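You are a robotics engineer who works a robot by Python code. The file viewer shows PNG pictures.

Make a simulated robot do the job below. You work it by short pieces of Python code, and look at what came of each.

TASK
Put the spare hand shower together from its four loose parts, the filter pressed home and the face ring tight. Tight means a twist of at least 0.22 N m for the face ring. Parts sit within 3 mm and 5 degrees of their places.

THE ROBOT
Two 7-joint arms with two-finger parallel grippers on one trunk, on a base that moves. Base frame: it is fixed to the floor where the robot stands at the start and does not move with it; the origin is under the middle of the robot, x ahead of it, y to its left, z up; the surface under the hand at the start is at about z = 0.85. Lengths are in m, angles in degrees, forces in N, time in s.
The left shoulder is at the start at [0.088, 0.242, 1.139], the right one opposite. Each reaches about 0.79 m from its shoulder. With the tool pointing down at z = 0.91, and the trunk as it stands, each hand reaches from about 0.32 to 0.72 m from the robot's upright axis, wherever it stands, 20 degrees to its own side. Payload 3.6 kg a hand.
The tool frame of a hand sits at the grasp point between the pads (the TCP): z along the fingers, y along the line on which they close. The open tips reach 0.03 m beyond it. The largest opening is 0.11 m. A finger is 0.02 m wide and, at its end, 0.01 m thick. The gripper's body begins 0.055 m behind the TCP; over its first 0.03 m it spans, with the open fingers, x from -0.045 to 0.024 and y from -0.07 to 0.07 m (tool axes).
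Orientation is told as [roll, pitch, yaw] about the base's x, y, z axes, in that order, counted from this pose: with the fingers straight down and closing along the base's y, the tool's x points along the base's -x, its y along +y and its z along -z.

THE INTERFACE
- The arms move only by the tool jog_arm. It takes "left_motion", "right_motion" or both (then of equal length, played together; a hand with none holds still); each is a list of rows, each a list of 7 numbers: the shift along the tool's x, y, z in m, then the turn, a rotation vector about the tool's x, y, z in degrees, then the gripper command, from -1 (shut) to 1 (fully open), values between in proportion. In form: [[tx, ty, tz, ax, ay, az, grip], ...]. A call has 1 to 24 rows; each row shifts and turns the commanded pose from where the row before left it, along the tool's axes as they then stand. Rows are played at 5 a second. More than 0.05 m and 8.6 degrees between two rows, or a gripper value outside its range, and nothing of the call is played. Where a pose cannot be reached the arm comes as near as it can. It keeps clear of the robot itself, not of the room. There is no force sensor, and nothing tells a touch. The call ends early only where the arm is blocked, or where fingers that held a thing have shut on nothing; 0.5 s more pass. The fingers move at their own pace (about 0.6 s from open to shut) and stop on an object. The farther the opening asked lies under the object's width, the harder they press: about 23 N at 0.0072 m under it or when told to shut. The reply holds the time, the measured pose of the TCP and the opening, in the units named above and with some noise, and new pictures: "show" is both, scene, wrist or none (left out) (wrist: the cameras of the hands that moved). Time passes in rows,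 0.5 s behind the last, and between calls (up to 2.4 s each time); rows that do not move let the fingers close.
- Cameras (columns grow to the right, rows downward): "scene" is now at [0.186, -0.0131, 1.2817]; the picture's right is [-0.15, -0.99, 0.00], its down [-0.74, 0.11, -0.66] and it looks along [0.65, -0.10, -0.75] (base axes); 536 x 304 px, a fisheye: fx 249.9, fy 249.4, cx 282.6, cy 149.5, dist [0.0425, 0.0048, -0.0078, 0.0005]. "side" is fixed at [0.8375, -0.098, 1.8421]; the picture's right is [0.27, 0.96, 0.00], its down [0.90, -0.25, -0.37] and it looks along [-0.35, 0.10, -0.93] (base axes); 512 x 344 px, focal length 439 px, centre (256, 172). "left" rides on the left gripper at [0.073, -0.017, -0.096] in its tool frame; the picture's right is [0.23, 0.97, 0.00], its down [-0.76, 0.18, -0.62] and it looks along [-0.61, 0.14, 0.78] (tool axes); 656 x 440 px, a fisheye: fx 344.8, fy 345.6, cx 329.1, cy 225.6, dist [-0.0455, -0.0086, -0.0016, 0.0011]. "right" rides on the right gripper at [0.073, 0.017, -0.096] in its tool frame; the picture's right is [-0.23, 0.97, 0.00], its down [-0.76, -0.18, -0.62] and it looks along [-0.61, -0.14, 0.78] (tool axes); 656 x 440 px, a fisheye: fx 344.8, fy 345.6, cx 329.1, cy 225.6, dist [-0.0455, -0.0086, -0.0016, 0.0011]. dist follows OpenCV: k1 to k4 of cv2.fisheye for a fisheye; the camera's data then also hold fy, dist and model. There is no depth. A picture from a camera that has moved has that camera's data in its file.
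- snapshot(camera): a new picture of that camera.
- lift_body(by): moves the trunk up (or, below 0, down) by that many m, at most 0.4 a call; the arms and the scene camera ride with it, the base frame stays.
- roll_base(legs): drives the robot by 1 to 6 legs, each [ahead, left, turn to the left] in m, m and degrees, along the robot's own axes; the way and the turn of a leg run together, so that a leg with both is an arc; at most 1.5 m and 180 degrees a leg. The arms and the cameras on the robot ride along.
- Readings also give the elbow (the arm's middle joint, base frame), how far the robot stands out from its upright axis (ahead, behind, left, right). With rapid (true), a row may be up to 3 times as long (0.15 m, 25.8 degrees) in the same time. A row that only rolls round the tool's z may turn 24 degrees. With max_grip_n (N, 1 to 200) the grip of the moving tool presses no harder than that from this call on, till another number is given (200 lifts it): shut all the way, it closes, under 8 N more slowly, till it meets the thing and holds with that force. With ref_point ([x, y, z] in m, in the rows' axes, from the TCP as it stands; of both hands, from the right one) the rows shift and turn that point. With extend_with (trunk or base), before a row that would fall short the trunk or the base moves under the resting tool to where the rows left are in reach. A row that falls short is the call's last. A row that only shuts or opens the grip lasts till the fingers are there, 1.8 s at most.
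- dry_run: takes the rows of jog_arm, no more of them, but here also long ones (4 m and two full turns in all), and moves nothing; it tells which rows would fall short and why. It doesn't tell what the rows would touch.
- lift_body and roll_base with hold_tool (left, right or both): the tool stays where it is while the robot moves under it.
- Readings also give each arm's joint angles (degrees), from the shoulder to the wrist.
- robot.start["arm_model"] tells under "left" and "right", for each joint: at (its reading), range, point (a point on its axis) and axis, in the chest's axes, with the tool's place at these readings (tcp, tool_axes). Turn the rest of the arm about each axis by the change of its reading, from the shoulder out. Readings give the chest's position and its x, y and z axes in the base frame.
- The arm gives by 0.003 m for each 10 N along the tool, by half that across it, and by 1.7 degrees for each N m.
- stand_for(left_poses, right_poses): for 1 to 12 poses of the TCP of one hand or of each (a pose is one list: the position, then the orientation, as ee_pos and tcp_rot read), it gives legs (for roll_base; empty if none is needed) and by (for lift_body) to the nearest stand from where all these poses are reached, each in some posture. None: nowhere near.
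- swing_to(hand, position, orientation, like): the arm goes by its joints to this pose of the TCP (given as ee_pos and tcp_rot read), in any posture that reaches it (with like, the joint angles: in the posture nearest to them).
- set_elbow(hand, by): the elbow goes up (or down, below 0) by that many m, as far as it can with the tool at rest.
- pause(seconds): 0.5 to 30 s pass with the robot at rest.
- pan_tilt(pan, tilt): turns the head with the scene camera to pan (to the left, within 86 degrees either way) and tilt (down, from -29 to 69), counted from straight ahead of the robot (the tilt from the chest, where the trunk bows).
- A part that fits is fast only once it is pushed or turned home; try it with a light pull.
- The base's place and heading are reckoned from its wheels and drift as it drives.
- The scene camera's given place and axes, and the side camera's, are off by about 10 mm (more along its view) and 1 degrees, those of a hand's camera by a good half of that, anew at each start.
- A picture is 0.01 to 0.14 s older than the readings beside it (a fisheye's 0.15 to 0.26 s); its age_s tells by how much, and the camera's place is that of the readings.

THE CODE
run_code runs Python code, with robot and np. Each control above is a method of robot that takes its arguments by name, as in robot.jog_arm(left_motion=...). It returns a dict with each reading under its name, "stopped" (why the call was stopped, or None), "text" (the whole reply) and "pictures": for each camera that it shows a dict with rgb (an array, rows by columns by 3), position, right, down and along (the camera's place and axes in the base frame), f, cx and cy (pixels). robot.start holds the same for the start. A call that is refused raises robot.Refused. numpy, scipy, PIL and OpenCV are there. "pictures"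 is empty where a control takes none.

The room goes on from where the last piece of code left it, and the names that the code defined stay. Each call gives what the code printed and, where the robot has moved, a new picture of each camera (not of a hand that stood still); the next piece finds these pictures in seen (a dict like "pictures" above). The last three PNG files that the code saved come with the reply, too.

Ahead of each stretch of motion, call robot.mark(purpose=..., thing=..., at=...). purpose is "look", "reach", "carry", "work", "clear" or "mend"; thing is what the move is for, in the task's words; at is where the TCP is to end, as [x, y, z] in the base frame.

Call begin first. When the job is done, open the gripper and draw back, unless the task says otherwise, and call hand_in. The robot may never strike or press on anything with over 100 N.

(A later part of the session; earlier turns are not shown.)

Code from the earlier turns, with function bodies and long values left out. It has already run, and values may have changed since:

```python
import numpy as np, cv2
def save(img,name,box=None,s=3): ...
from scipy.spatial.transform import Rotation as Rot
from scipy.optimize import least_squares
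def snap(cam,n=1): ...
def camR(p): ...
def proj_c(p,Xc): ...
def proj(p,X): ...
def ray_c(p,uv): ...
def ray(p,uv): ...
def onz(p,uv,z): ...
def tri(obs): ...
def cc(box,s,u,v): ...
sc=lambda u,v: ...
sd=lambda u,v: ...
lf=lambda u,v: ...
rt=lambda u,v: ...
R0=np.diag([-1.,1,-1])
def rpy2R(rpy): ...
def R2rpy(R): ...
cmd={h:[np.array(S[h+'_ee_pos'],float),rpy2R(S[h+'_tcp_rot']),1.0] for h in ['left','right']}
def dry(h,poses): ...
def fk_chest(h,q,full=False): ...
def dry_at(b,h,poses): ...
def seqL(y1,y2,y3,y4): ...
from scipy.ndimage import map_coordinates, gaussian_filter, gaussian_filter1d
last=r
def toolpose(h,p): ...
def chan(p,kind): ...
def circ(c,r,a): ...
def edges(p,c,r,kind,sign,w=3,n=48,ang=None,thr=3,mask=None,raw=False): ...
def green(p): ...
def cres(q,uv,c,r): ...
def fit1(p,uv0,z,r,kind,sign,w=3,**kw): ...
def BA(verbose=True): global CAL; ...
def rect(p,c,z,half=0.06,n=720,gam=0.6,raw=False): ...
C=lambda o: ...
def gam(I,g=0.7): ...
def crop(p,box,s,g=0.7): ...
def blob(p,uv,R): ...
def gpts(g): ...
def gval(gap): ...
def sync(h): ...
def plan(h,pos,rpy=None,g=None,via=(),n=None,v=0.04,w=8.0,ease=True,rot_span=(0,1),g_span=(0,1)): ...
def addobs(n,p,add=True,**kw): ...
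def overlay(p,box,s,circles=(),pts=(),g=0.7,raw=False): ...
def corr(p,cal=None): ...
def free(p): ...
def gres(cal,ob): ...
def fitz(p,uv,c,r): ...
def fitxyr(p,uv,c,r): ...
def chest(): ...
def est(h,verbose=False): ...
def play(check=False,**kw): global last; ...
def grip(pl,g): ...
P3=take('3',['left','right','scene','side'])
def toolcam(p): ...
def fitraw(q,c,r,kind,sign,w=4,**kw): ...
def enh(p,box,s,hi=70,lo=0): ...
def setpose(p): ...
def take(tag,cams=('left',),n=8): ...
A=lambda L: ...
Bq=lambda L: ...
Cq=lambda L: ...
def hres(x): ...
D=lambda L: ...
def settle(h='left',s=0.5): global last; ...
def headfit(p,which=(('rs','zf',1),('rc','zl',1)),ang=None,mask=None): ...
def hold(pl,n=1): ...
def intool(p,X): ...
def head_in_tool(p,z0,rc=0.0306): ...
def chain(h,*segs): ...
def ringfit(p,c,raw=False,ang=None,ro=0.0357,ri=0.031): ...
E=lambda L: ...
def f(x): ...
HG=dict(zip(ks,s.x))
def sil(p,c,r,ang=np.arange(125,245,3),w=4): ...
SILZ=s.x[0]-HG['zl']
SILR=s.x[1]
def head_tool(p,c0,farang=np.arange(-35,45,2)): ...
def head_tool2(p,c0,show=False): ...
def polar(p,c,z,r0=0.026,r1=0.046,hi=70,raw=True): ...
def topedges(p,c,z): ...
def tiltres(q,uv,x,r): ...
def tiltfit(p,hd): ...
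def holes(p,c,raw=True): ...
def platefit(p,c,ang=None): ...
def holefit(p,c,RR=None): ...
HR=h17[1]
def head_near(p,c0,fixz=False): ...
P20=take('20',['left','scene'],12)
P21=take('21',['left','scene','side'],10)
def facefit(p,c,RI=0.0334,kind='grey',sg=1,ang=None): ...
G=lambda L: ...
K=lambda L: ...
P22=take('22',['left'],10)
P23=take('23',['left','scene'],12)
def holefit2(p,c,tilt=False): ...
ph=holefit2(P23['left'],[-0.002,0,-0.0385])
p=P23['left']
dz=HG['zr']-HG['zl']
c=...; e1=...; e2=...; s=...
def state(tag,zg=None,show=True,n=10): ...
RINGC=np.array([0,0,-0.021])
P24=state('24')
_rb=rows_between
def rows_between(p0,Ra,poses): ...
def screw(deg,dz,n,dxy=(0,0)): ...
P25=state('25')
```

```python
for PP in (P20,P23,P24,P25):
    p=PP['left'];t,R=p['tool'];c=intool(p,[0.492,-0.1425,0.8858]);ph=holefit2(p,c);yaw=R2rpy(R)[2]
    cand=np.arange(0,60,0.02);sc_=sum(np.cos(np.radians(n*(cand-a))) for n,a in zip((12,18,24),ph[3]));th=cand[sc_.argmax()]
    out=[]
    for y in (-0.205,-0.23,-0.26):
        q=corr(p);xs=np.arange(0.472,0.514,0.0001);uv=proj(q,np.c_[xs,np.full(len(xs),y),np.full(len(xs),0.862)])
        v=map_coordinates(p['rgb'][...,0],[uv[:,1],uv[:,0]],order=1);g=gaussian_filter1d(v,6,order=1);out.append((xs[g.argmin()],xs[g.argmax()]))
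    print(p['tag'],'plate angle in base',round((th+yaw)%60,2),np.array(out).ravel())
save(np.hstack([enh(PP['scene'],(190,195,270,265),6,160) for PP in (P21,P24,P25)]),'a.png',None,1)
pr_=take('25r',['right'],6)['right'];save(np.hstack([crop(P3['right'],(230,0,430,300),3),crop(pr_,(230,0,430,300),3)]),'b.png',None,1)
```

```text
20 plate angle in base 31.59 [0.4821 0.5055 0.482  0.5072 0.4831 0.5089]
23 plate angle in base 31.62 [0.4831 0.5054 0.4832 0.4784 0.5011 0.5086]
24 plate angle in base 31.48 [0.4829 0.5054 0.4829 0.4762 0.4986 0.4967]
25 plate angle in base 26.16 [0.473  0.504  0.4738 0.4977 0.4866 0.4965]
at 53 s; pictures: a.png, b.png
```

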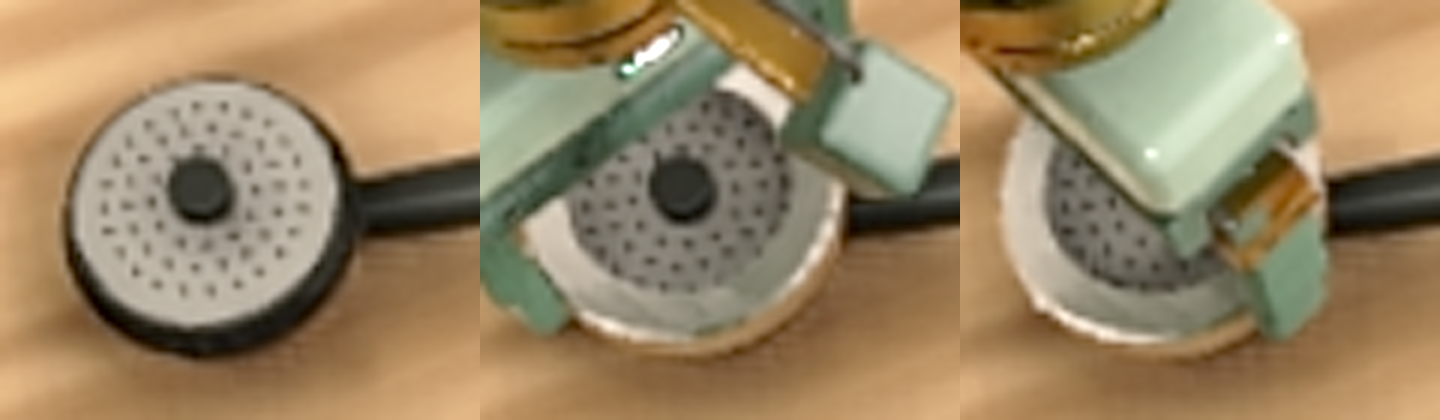

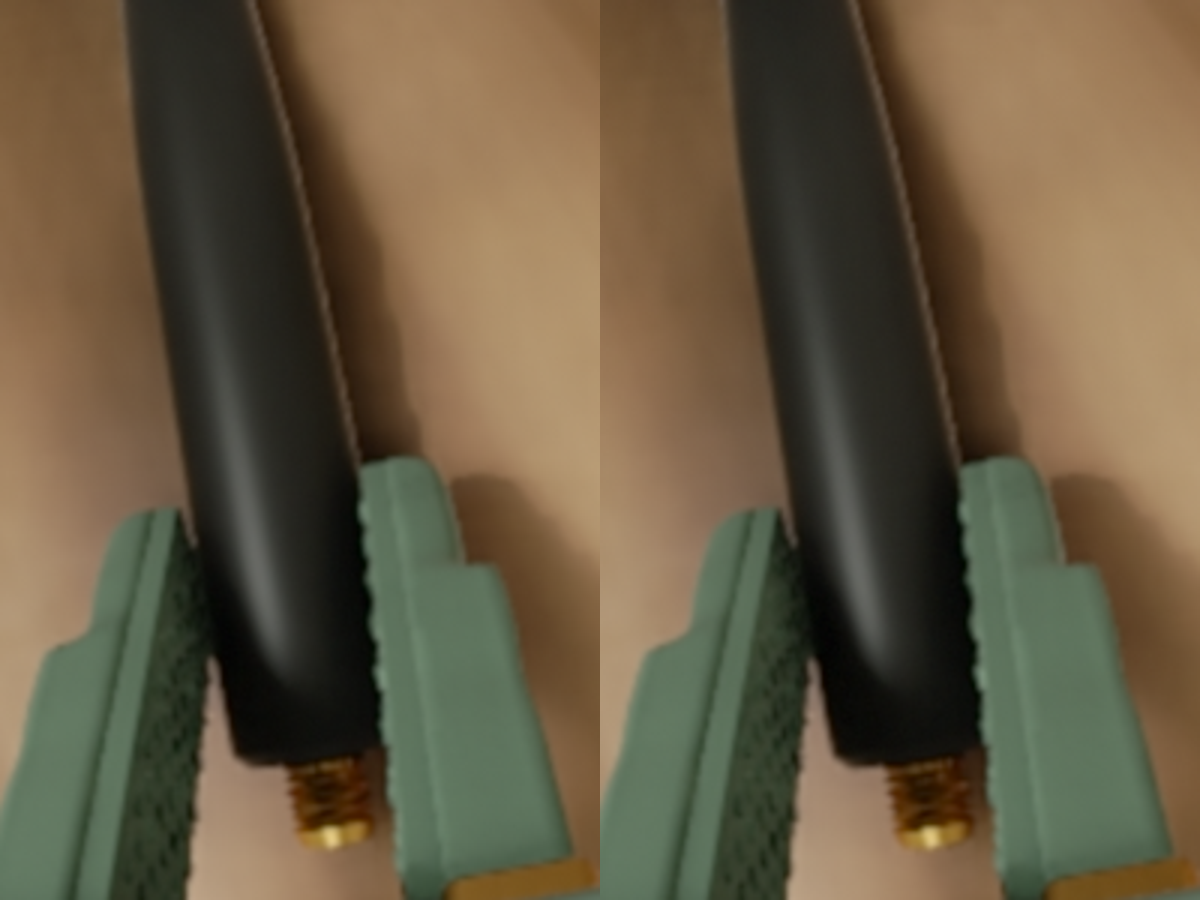

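```python
play(left=hold(screw(120,0.001,8,(0.0003,-0.0003)),1),check=True)
P26=state('26')
def plate_angle(p):
    t,R=p['tool'];c=intool(p,[0.492,-0.1425,0.8858]);ph=holefit2(p,c);ph=holefit2(p,ph[0][:3]);yaw=R2rpy(R)[2]
    cand=np.arange(0,60,0.02);sc_=sum(np.cos(np.radians(n*(cand-a))) for n,a in zip((12,18,24),ph[3]));return round((cand[sc_.argmax()]+yaw)%60,2)
print(plate_angle(P26['left']))
save(np.vstack([polar(PP['left'],[-0.0003,-0.0002],-0.021,0.042,0.052,200)[::2] for PP in (P22,P23,P24,P25,P26)]),'b.png',None,1)
```

```text
[[0.49, -0.143, 0.9146], [0.4918, -0.1434, 0.9151], [0.4913, -0.1424, 0.9158]] [[-0.4, -0.03, -174.51], [-0.5, 0.0, -174.5], [-0.4, 0.09, -174.46]]
left t 55.0 at [ 0.4911 -0.1429  0.9152] [  -0.43    0.02 -174.49] err mm [-0.8 -0.3  3.2] deg [0.43 0.02 0.51] gap 0.0958 q [82.7, 23.9, -78.9, 123.5, 123.7, -128.2, -31.9]
plate (array([ 0.0005,  0.0006, -0.0294,  0.0068,  0.008 ]), 47, 0.052, array([-9.41,  0.63,  5.54])) ring (array([ 0.0006,  0.0001, -0.0237]), 76, np.float64(0.8)) ring top over plate mm [ 0.08 -0.47  5.62]
plate in base [ 0.4906 -0.1434  0.8858]
right [ 0.4976 -0.3335  0.8846] [ -0.01  39.79 -88.12] 0.0241
26.09
Traceback (most recent call last):
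  File "code49", line 8, in <module>
    save(np.vstack([polar(PP['left'],[-0.0003,-0.0002],-0.021,0.042,0.052,200)[::2] for PP in (P22,P23,P24,P25,P26)]),'b.png',None,1)
                    ~~~~~^^^^^^^^^^^^^^^^^^^^^^^^^^^^^^^^^^^^^^^^^^^^^^^^^^^^^
  File "code33", line 14, in polar
    for x in (0.0306,0.036,0.0394): im[int((r1-x)/(r1-r0)*299),::8]=(0,255,255)
                                    ~~^^^^^^^^^^^^^^^^^^^^^^^^^^^^^
IndexError: index 639 is out of bounds for axis 0 with size 300
at 55 s; pictures: scene, left, side, a.png
```

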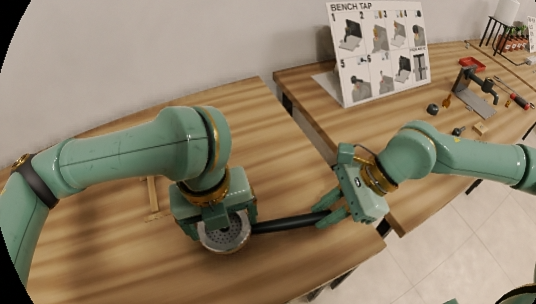

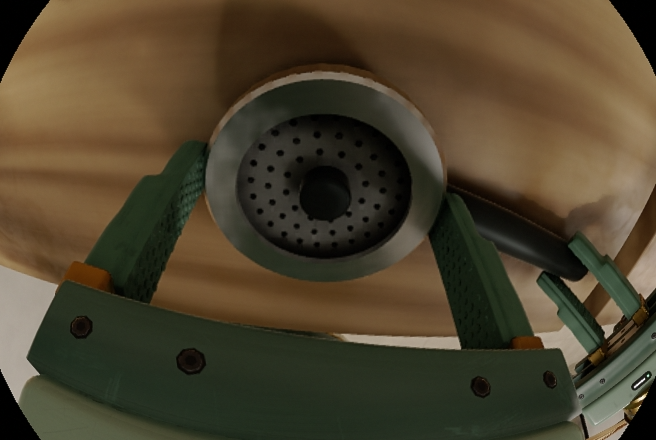

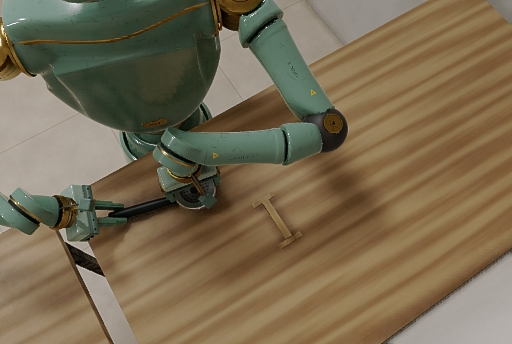

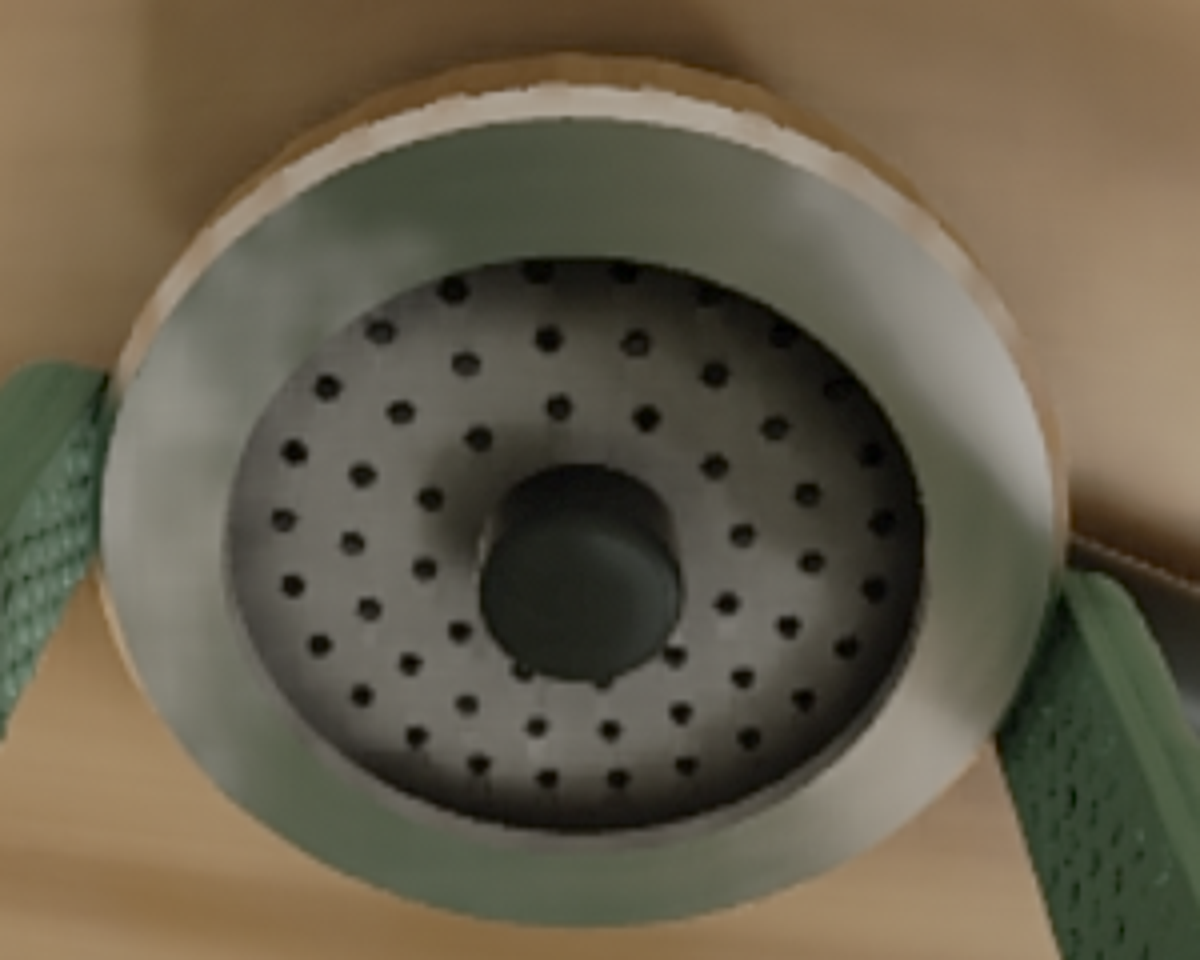

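```python
def cedges(q,c,r,ang,w):
    a=np.radians(ang);uv=proj(q,circ(c,r,a));t=proj(q,circ(c,r,a+0.01))-uv;t/=np.linalg.norm(t,axis=1)[:,None];nn=np.c_[t[:,1],-t[:,0]]
    I=np.sqrt(q['rgb']);s=np.arange(-w-2,w+2.01,0.1);out=[]
    for k in range(len(a)):
        pts=uv[k]+s[:,None]*nn[k];g=np.sqrt(sum(gaussian_filter1d(map_coordinates(I[...,j],[pts[:,1],pts[:,0]],order=1),6,order=1)**2 for j in range(3)))*10
        j=20+np.argmax(g[20:-20])
        if j in (20,len(s)-21) or g[j]<0.4: continue
        out.append(pts[j])
    return np.array(out)
def ringpose(p,c=(-0.0003,-0.0002,-0.0207),w0=2.0):
    q=toolcam(p);c=np.array(c,float)
    for w in (w0,1.5):
        e1=cedges(q,c,0.0334,np.arange(110,262,3),w);e2=cedges(q,c,0.0455,np.r_[np.arange(-55,65,2),np.arange(130,240,3)],w)
        s=least_squares(lambda x:np.r_[cres(q,e1,x,0.0334),cres(q,e2,x,0.0455)],c,x_scale=1e-3,loss='soft_l1',f_scale=0.2);c=s.x
    return c,round(np.std(s.fun),2)
def plate_t(p):
    c=intool(p,[0.4915,-0.143,0.8858]);ph=holefit2(p,c);return holefit2(p,ph[0][:3])[0]
for PP in (P23,P24,P25,P26):
    rp=ringpose(PP['left']);pt=plate_t(PP['left']);print(rp,pt,((rp[0]-pt[:3])*1e3).round(2))
def knurl(p,c=None):
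    c=ringpose(p)[0] if c is None else c
    q=toolcam(p);a=np.radians(np.linspace(110,270,1440));u=np.linspace(0,1,140)
    rr=np.interp(u,[0,0.55,1],[0.0478,0.0475,0.0452]);zz=np.interp(u,[0,0.55,1],[-0.017,-0.002,0])
    X=np.stack([c[0]+rr[:,None]*np.cos(a),c[1]+rr[:,None]*np.sin(a),c[2]+zz[:,None]+0*a],-1).reshape(-1,3)
    uv=proj(q,X).reshape(140,1440,2).astype(np.float32);im=cv2.remap(p['rgb'].astype(np.float32),uv[...,0],uv[...,1],cv2.INTER_CUBIC)
    g=im.mean(2);hp=(g-gaussian_filter1d(g,45,axis=1))/(gaussian_filter1d(g,45,axis=1)+10)
    o=np.repeat(np.clip(128+hp*900,0,255)[...,None],3,2).astype(np.uint8);o[:4,::90]=(255,0,0);o[-2:]=0
    return o
save(np.vstack([knurl(PP['left']) for PP in (P22,P23,P24,P25,P26)]),'b.png',None,1)
```

```text
(array([-0.0001, -0.0001, -0.0213]), np.float64(0.37)) [-0.0017 -0.0001 -0.0385  0.0009 -0.0047] [ 1.59 -0.01 17.14]
(array([ 0.    , -0.0001, -0.0213]), np.float64(0.33)) [ 0.     -0.0005 -0.0313 -0.0007 -0.0021] [-0.03  0.5   9.99]
(array([-0.0001, -0.0001, -0.021 ]), np.float64(0.35)) [ 0.0009 -0.0005 -0.0307  0.0061 -0.0051] [-0.97  0.31  9.76]
(array([-0.0001, -0.0002, -0.0203]), np.float64(0.39)) [ 0.0005  0.0006 -0.0294  0.0068  0.008 ] [-0.61 -0.76  9.05]
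at 55 s; pictures: b.png
```

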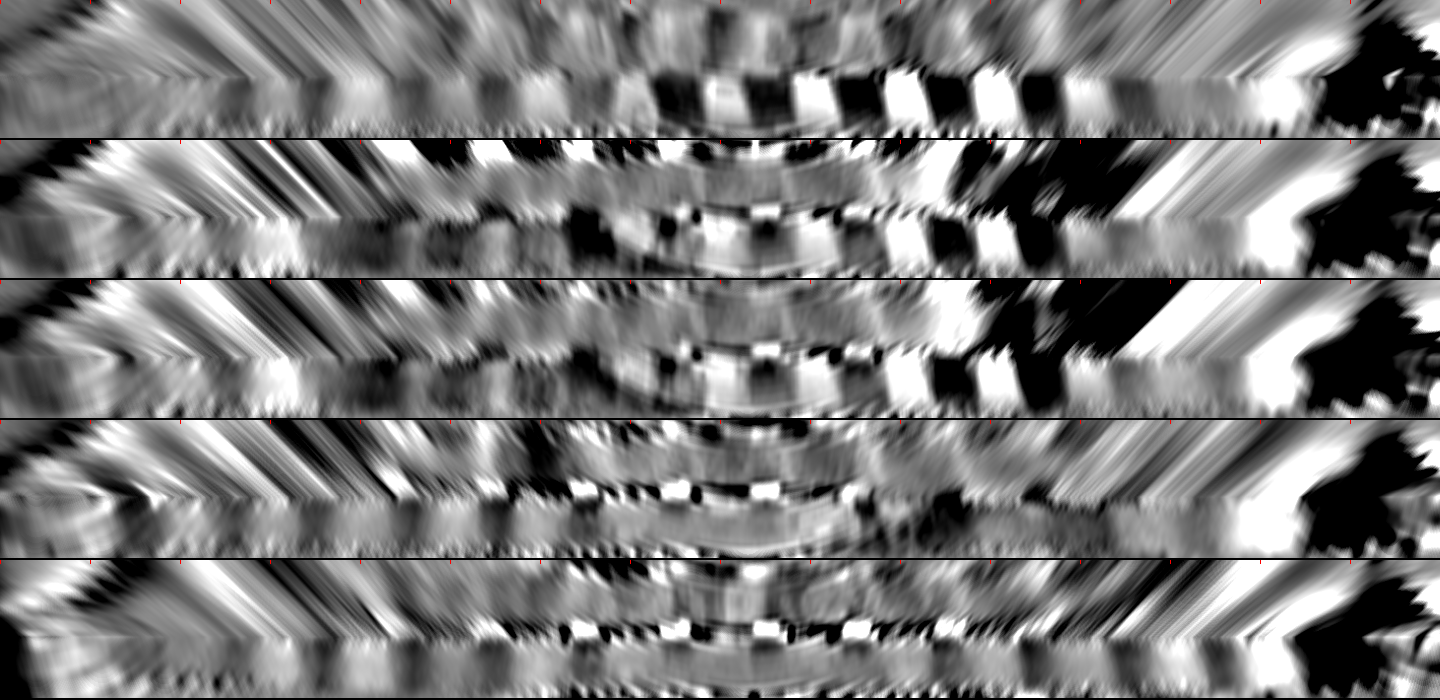

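```python
HIST=[]
def state(tag,n=10,cams=('left',)):
    PP=take(tag,cams,n);p=PP['left'];rp=ringpose(p,RINGC,3.0);pt=plate_t(p);t,R=p['tool']
    print('ring',rp,'plate',pt,'ring over plate mm',((rp[0]-pt[:3])*1e3).round(2),'ring in base',t+R@R0@rp[0],'plate angle',plate_angle(p))
    tr,Rr=est('right');print('right',tr,R2rpy(Rr).round(2),last['right_finger_gap'])
    HIST.append((tag,knurl(p,rp[0]),rp[0],pt))
    save(crop(p,(180,50,480,290),4,0.6),'a.png',None,1);save(np.vstack([h[1] for h in HIST[-5:]]),'b.png',None,1)
    return PP
RINGC=np.array([-0.0001,-0.0002,-0.0203]);HIST.append(('26',knurl(P26['left']),None,None))
play(left=hold(screw(130,0.0002,8,(0.0,0.0002)),1),check=True)
P27=state('27');print(last['text'])
```

```text
[[0.4902, -0.1418, 0.9149], [0.4912, -0.1433, 0.914], [0.4902, -0.1424, 0.9158]] [[-0.25, -0.45, 54.79], [-0.1, -0.4, 54.9], [-0.3, -0.39, 54.93]]
left t 57.0 at [ 0.4905 -0.1425  0.9149] [-0.22 -0.41 54.87] err mm [-1.4 -0.1  3.1] deg [ 0.21 -0.42 -0.13] gap 0.0959 q [73.5, 21.7, -70.0, 124.1, 130.0, -144.7, -153.0]
ring (array([ 0.0001, -0.    , -0.0203]), np.float64(0.31)) plate [-0.     -0.0003 -0.0284  0.002   0.0022] ring over plate mm [0.14 0.27 8.1 ] ring in base [ 0.4908 -0.1423  0.8946] plate angle 25.35
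right [ 0.4975 -0.3335  0.8849] [ -0.02  39.8  -87.96] 0.0241
time_s: 57.0
left_ee_pos: [0.4912, -0.1433, 0.914]
left_tcp_rot: [-0.1, -0.4, 54.9]
left_finger_gap: 0.0959
left_joint angles: [73.5, 21.7, -70.0, 124.1, 130.0, -144.7, -153.0]
left_elbow: [0.485, 0.131, 1.0082]
right_ee_pos: [0.4968, -0.3336, 0.884]
right_tcp_rot: [-0.1, 39.8, -88.0]
right_finger_gap: 0.0241
right_joint angles: [72.6, 62.7, -81.0, 129.6, -105.3, 59.0, -49.4]
right_elbow: [0.3644, -0.7082, 1.0644]
left joints allow a turn about the tool's z of: [30.0, -360.0]
trunk travel left (down, up): [-0.256, 0.507]
robot x, y, heading: [0.1227, -0.1991, 0.3]
stands out: [0.437, 0.309, 0.397, 0.57]
chest position: [0.1945, -0.2007, 1.1416]
chest axes: [[0.9817, 0.0001, -0.1907], [-0.0001, 1.0, -0.0001], [0.1907, 0.0001, 0.9817]]
head pan, tilt: [-8.5, 48.6]
at 57 s; pictures: scene, left, side, a.png, b.png
```

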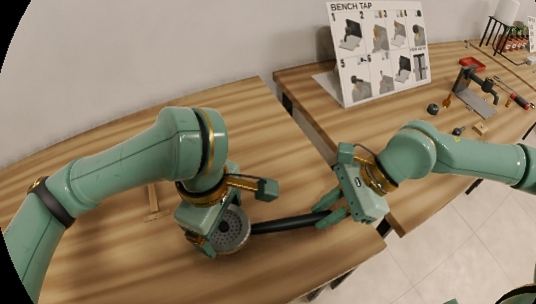

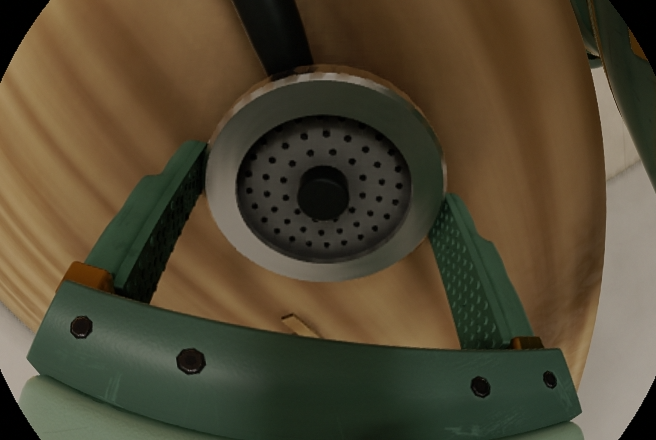

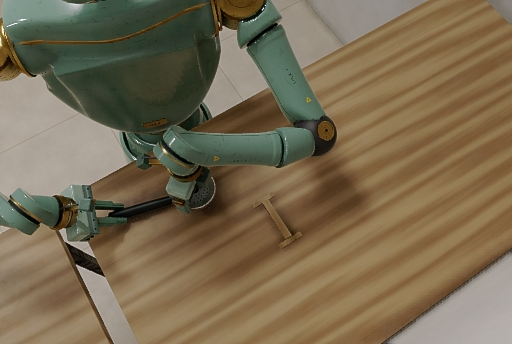

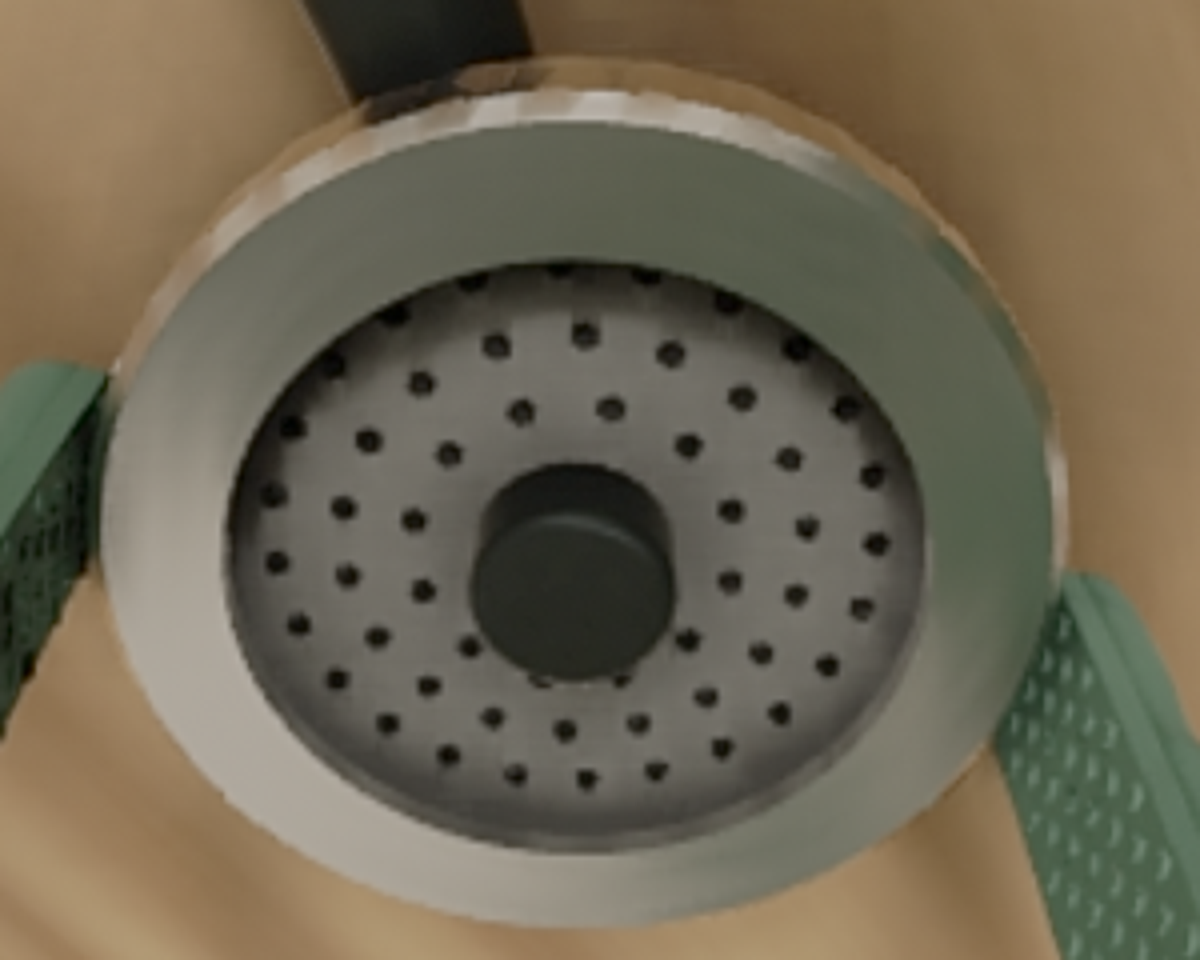

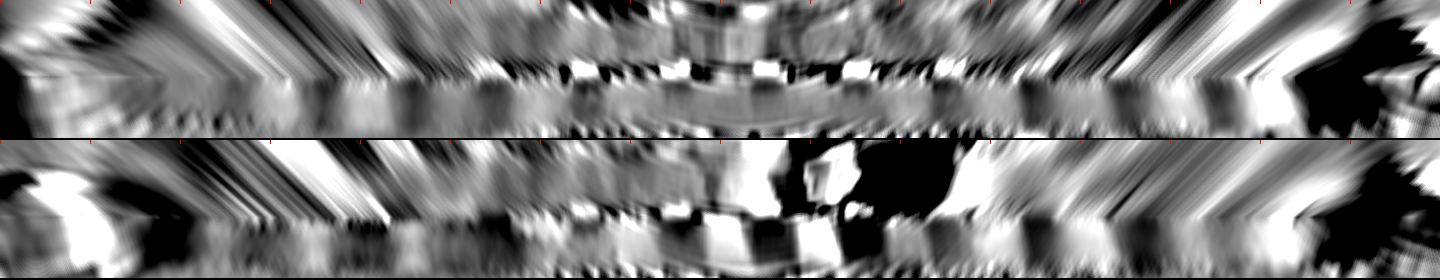

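```python
def rewind(deg,dz=0.0,dxy=(0,0)):
    p0,Ra,g=cmd['left'];go=gval(0.108);n=int(np.ceil(deg/23.5))
    pl=[(p0,Ra,go)]+[(p,R,go) for p,R,_ in screw(-deg,dz,n,dxy)]
    return grip(hold(pl,1),-1)
robot.mark(purpose='work',thing='face ring',at=[0.4915,-0.1425,0.9125])
play(left=rewind(340,0.0002,(0.0,0.0004)),check=True);print(last['left_elbow'])
P28=state('28')
if last['left_finger_gap']>0.093 and abs((HIST[-1][2]-HIST[-1][3][:3])[2]-0.0081)<0.001 and np.hypot(*HIST[-1][2][:2])<0.0015:
    play(left=hold(screw(345,0.0023,18,(0.0,-0.0005)),1),check=True);print(last['left_elbow'])
    P29=state('29')
```

```text
[[0.4916, -0.1436, 0.9147], [0.4916, -0.1435, 0.9137], [0.4906, -0.1427, 0.9125]] [[0.2, 0.07, 35.36], [0.2, 0.1, 35.3], [0.18, 0.18, 35.36]]
left t 62.4 at [ 0.4913 -0.1433  0.9136] [ 0.19  0.12 35.34] err mm [-0.6 -1.3  2. ] deg [0.09 0.21 0.34] gap 0.0952 q [120.0, 19.2, -116.3, 123.5, 116.5, -75.4, 155.3]
[0.5036, 0.1167, 1.226]
ring (array([ 0.0008, -0.0001, -0.0197]), np.float64(0.27)) plate [ 0.001  -0.0005 -0.028   0.0044 -0.003 ] ring over plate mm [-0.22  0.46  8.35] ring in base [ 0.4919 -0.1429  0.894 ] plate angle 31.32
right [ 0.4977 -0.3333  0.8839] [ -0.12  39.84 -88.16] 0.0241
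    [[0.4922, -0.1426, 0.9129], [0.4909, -0.1429, 0.9111], [0.4914, -0.1428, 0.9123]] [[0.01, -0.4, 49.86], [0.0, -0.4, 49.9], [-0.07, -0.42, 49.99]]
left t 66.6 at [ 0.4915 -0.1428  0.9121] [-0.02 -0.41 49.92] err mm [-0.4 -0.3  2.8] deg [ 0.3  -0.28 -0.08] gap 0.0951 q [72.7, 21.5, -69.8, 123.6, 129.7, -145.3, -158.1]
[0.4836, 0.1315, 1.007]
ring (array([ 0.0006, -0.    , -0.0201]), np.float64(0.38)) plate [ 0.0006 -0.0004 -0.0262 -0.0018 -0.0006] ring over plate mm [0.01 0.37 6.14] ring in base [ 0.492  -0.1422  0.892 ] plate angle 31.26
right [ 0.4979 -0.3338  0.8839] [ -0.14  39.75 -88.2 ] 0.0241
at 67 s; pictures: scene, left, side, a.png, b.png
```

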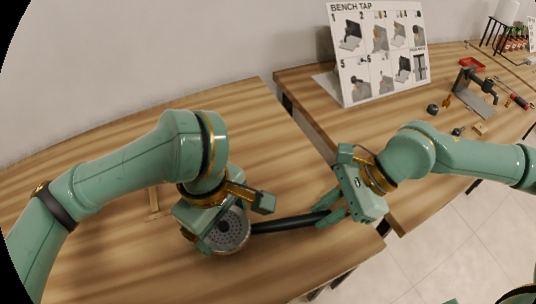

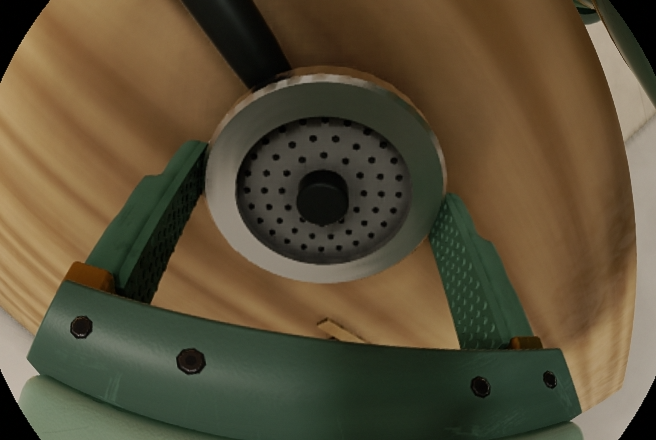

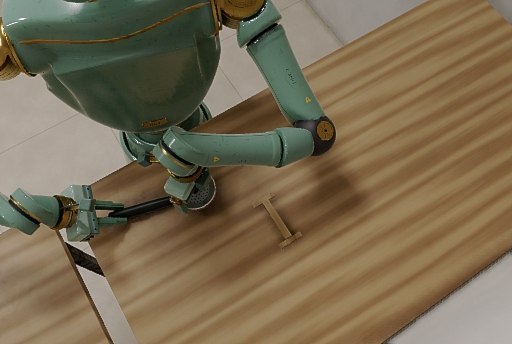

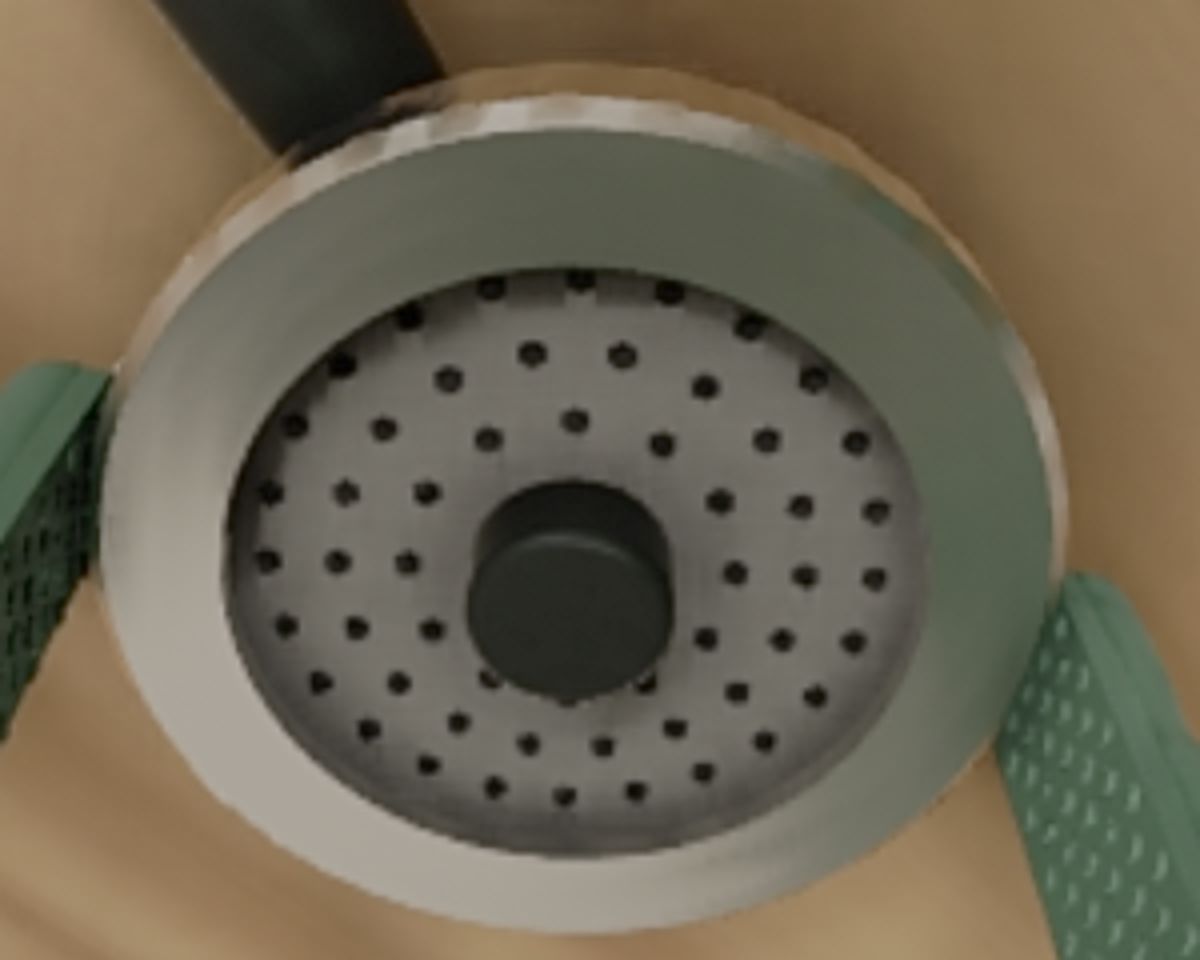

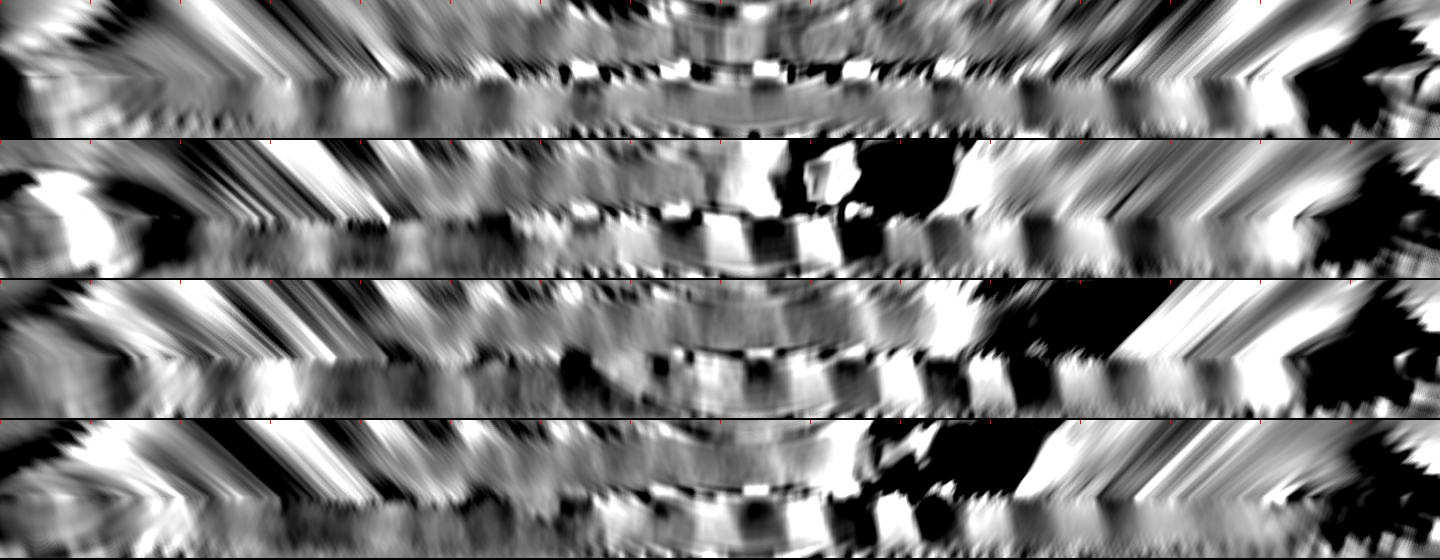

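```python
RINGC=np.array([0.0003,-0.0001,-0.0203])
robot.mark(purpose='work',thing='face ring',at=[0.4918,-0.1425,0.910])
play(left=rewind(350,-0.0004,(0.0002,0.0008)),check=True);print(last['left_elbow'])
P30=state('30')
if last['left_finger_gap']>0.093 and abs((HIST[-1][2]-HIST[-1][3][:3])[2]-0.0061)<0.001 and np.hypot(*HIST[-1][2][:2])<0.0015:
    play(left=hold(screw(350,0.0021,18,(-0.0001,-0.0006)),2),check=True);print(last['left_elbow'])
    P31=state('31')
```

```text
[[0.4919, -0.1411, 0.9122], [0.4906, -0.1424, 0.9107], [0.4905, -0.1425, 0.9128]] [[0.3, -0.16, 39.96], [0.2, 0.2, 40.0], [0.2, -0.02, 39.93]]
left t 71.9 at [ 0.491  -0.142   0.9119] [ 0.23  0.01 39.96] err mm [-1.1 -0.3  2.2] deg [ 0.17  0.16 -0.04] gap 0.0958 q [120.4, 19.0, -116.6, 123.6, 116.5, -75.1, 159.9]
[0.505, 0.1187, 1.2321]
ring (array([ 0.0007, -0.0001, -0.0195]), np.float64(0.32)) plate [ 0.0009 -0.0005 -0.0258  0.0031 -0.0034] ring over plate mm [-0.16  0.45  6.36] ring in base [ 0.4915 -0.1415  0.8924] plate angle 31.36
right [ 0.4974 -0.3331  0.8841] [ -0.14  39.79 -88.16] 0.0241
    [[0.4917, -0.1425, 0.9102], [0.4926, -0.1442, 0.9107], [0.4909, -0.1425, 0.911]] [[0.14, -0.18, 49.87], [0.0, -0.1, 49.9], [0.03, -0.17, 49.8]]
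left t 76.0 at [ 0.4917 -0.1431  0.9106] [ 0.06 -0.15 49.85] err mm [-0.3 -0.8  3. ] deg [ 0.15 -0.05 -0.15] gap 0.0955 q [73.5, 22.0, -70.8, 123.6, 128.3, -142.7, -160.1]
[0.4837, 0.1306, 1.0113]
ring (array([ 0.0006, -0.0001, -0.0199]), np.float64(0.43)) plate [ 0.0007 -0.0004 -0.0243  0.0024 -0.0025] ring over plate mm [-0.11  0.33  4.41] ring in base [ 0.4922 -0.1426  0.8908] plate angle 30.17
right [ 0.4976 -0.3332  0.8841] [ -0.11  39.8  -88.24] 0.0241
at 76 s; pictures: scene, side, a.png, b.png
```

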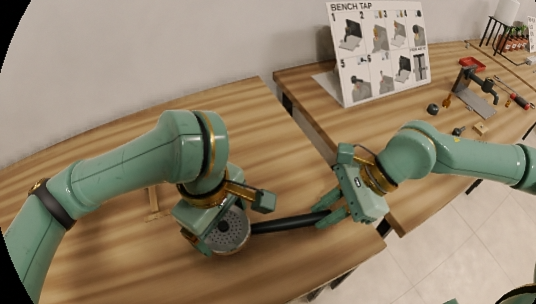

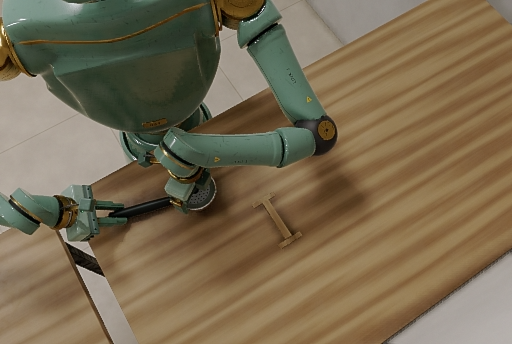

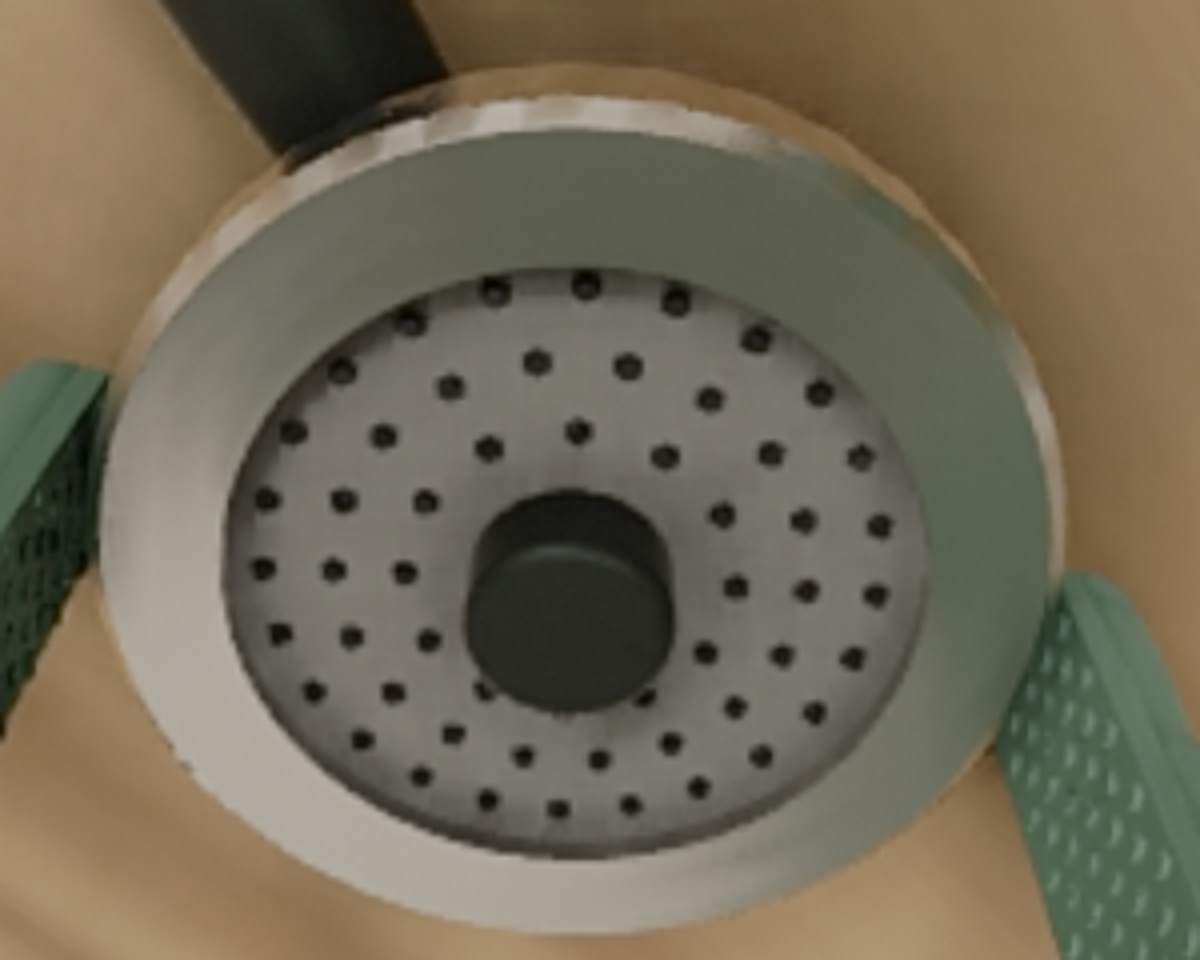

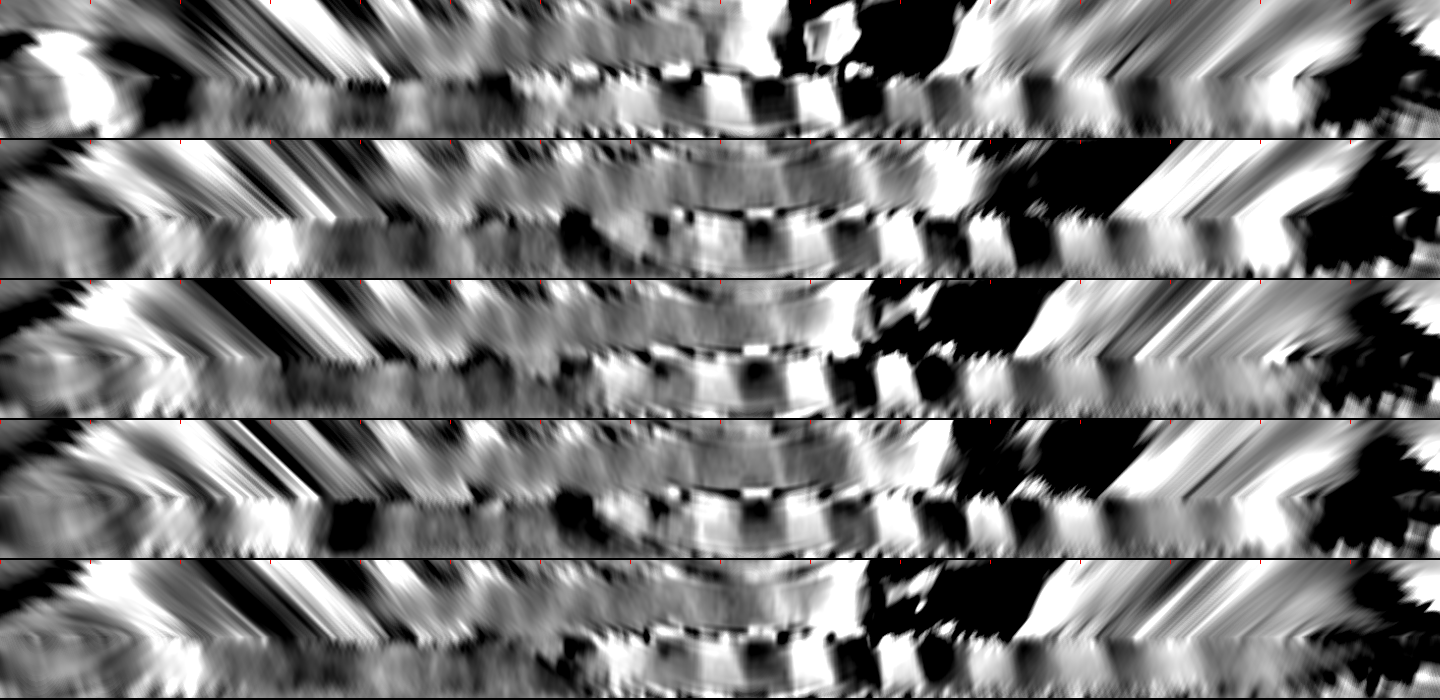

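```python
robot.mark(purpose='work',thing='face ring',at=[0.4918,-0.1425,0.909])
play(left=rewind(350,-0.0008,(0.0002,0.0006)),check=True);print(last['left_elbow'])
P32=state('32')
if last['left_finger_gap']>0.093 and abs((HIST[-1][2]-HIST[-1][3][:3])[2]-0.0044)<0.001 and np.hypot(*HIST[-1][2][:2])<0.0015:
    play(left=screw(185,0.0011,11,(-0.0003,-0.0009)),check=True);settle()
    P33=state('33')
```

```text
[[0.4921, -0.1431, 0.9131], [0.4911, -0.1426, 0.912], [0.4908, -0.1427, 0.9135]] [[0.1, -0.32, 40.0], [0.1, -0.2, 40.0], [0.06, -0.3, 40.01]]
left t 81.3 at [ 0.4913 -0.1428  0.9129] [ 0.09 -0.27 40.  ] err mm [-0.9 -1.1  4.5] deg [ 0.24 -0.15  0.  ] gap 0.0946 q [121.2, 18.6, -117.2, 123.7, 116.4, -74.3, 159.9]
[0.5019, 0.1149, 1.2322]
ring (array([ 0.0008, -0.0001, -0.0219]), np.float64(0.35)) plate [ 0.0009 -0.0005 -0.0261 -0.0009 -0.0022] ring over plate mm [-0.09  0.44  4.22] ring in base [ 0.4921 -0.1422  0.891 ] plate angle 31.26
right [ 0.4979 -0.3331  0.8846] [ -0.    39.85 -88.13] 0.0241
    [[0.4913, -0.1437, 0.9111], [0.4915, -0.1444, 0.9117], [0.4907, -0.1435, 0.9122]] [[0.08, 0.09, -144.37], [0.0, 0.1, -144.4], [-0.01, 0.14, -144.38]]
left t 84.3 at [ 0.4911 -0.1438  0.9117] [   0.02    0.11 -144.38] err mm [-0.8 -1.2  4.4] deg [ 0.04 -0.1   0.62] gap 0.095 q [97.2, 24.8, -93.9, 123.6, 117.6, -105.9, -11.8]
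    [[0.4912, -0.1437, 0.9111], [0.4915, -0.1444, 0.9117], [0.4906, -0.1435, 0.9122]] [[0.09, 0.1, -144.35], [-0.0, 0.1, -144.3], [-0.01, 0.14, -144.38]]
left t 84.8 at [ 0.4911 -0.1439  0.9117] [   0.02    0.11 -144.34] err mm [-0.8 -1.3  4.4] deg [ 0.04 -0.11  0.66] gap 0.0954 [97.2, 24.8, -93.9, 123.6, 117.6, -105.9, -11.8]
ring (array([-0.0006, -0.0005, -0.0183]), np.float64(0.75)) plate [-0.0009 -0.0002 -0.0252 -0.002   0.0025] ring over plate mm [ 0.33 -0.28  6.85] ring in base [ 0.4914 -0.1431  0.8933] plate angle 31.84
right [ 0.4974 -0.3328  0.8838] [ -0.21  39.85 -88.34] 0.0242
at 85 s; pictures: scene, left, side, a.png, b.png
```

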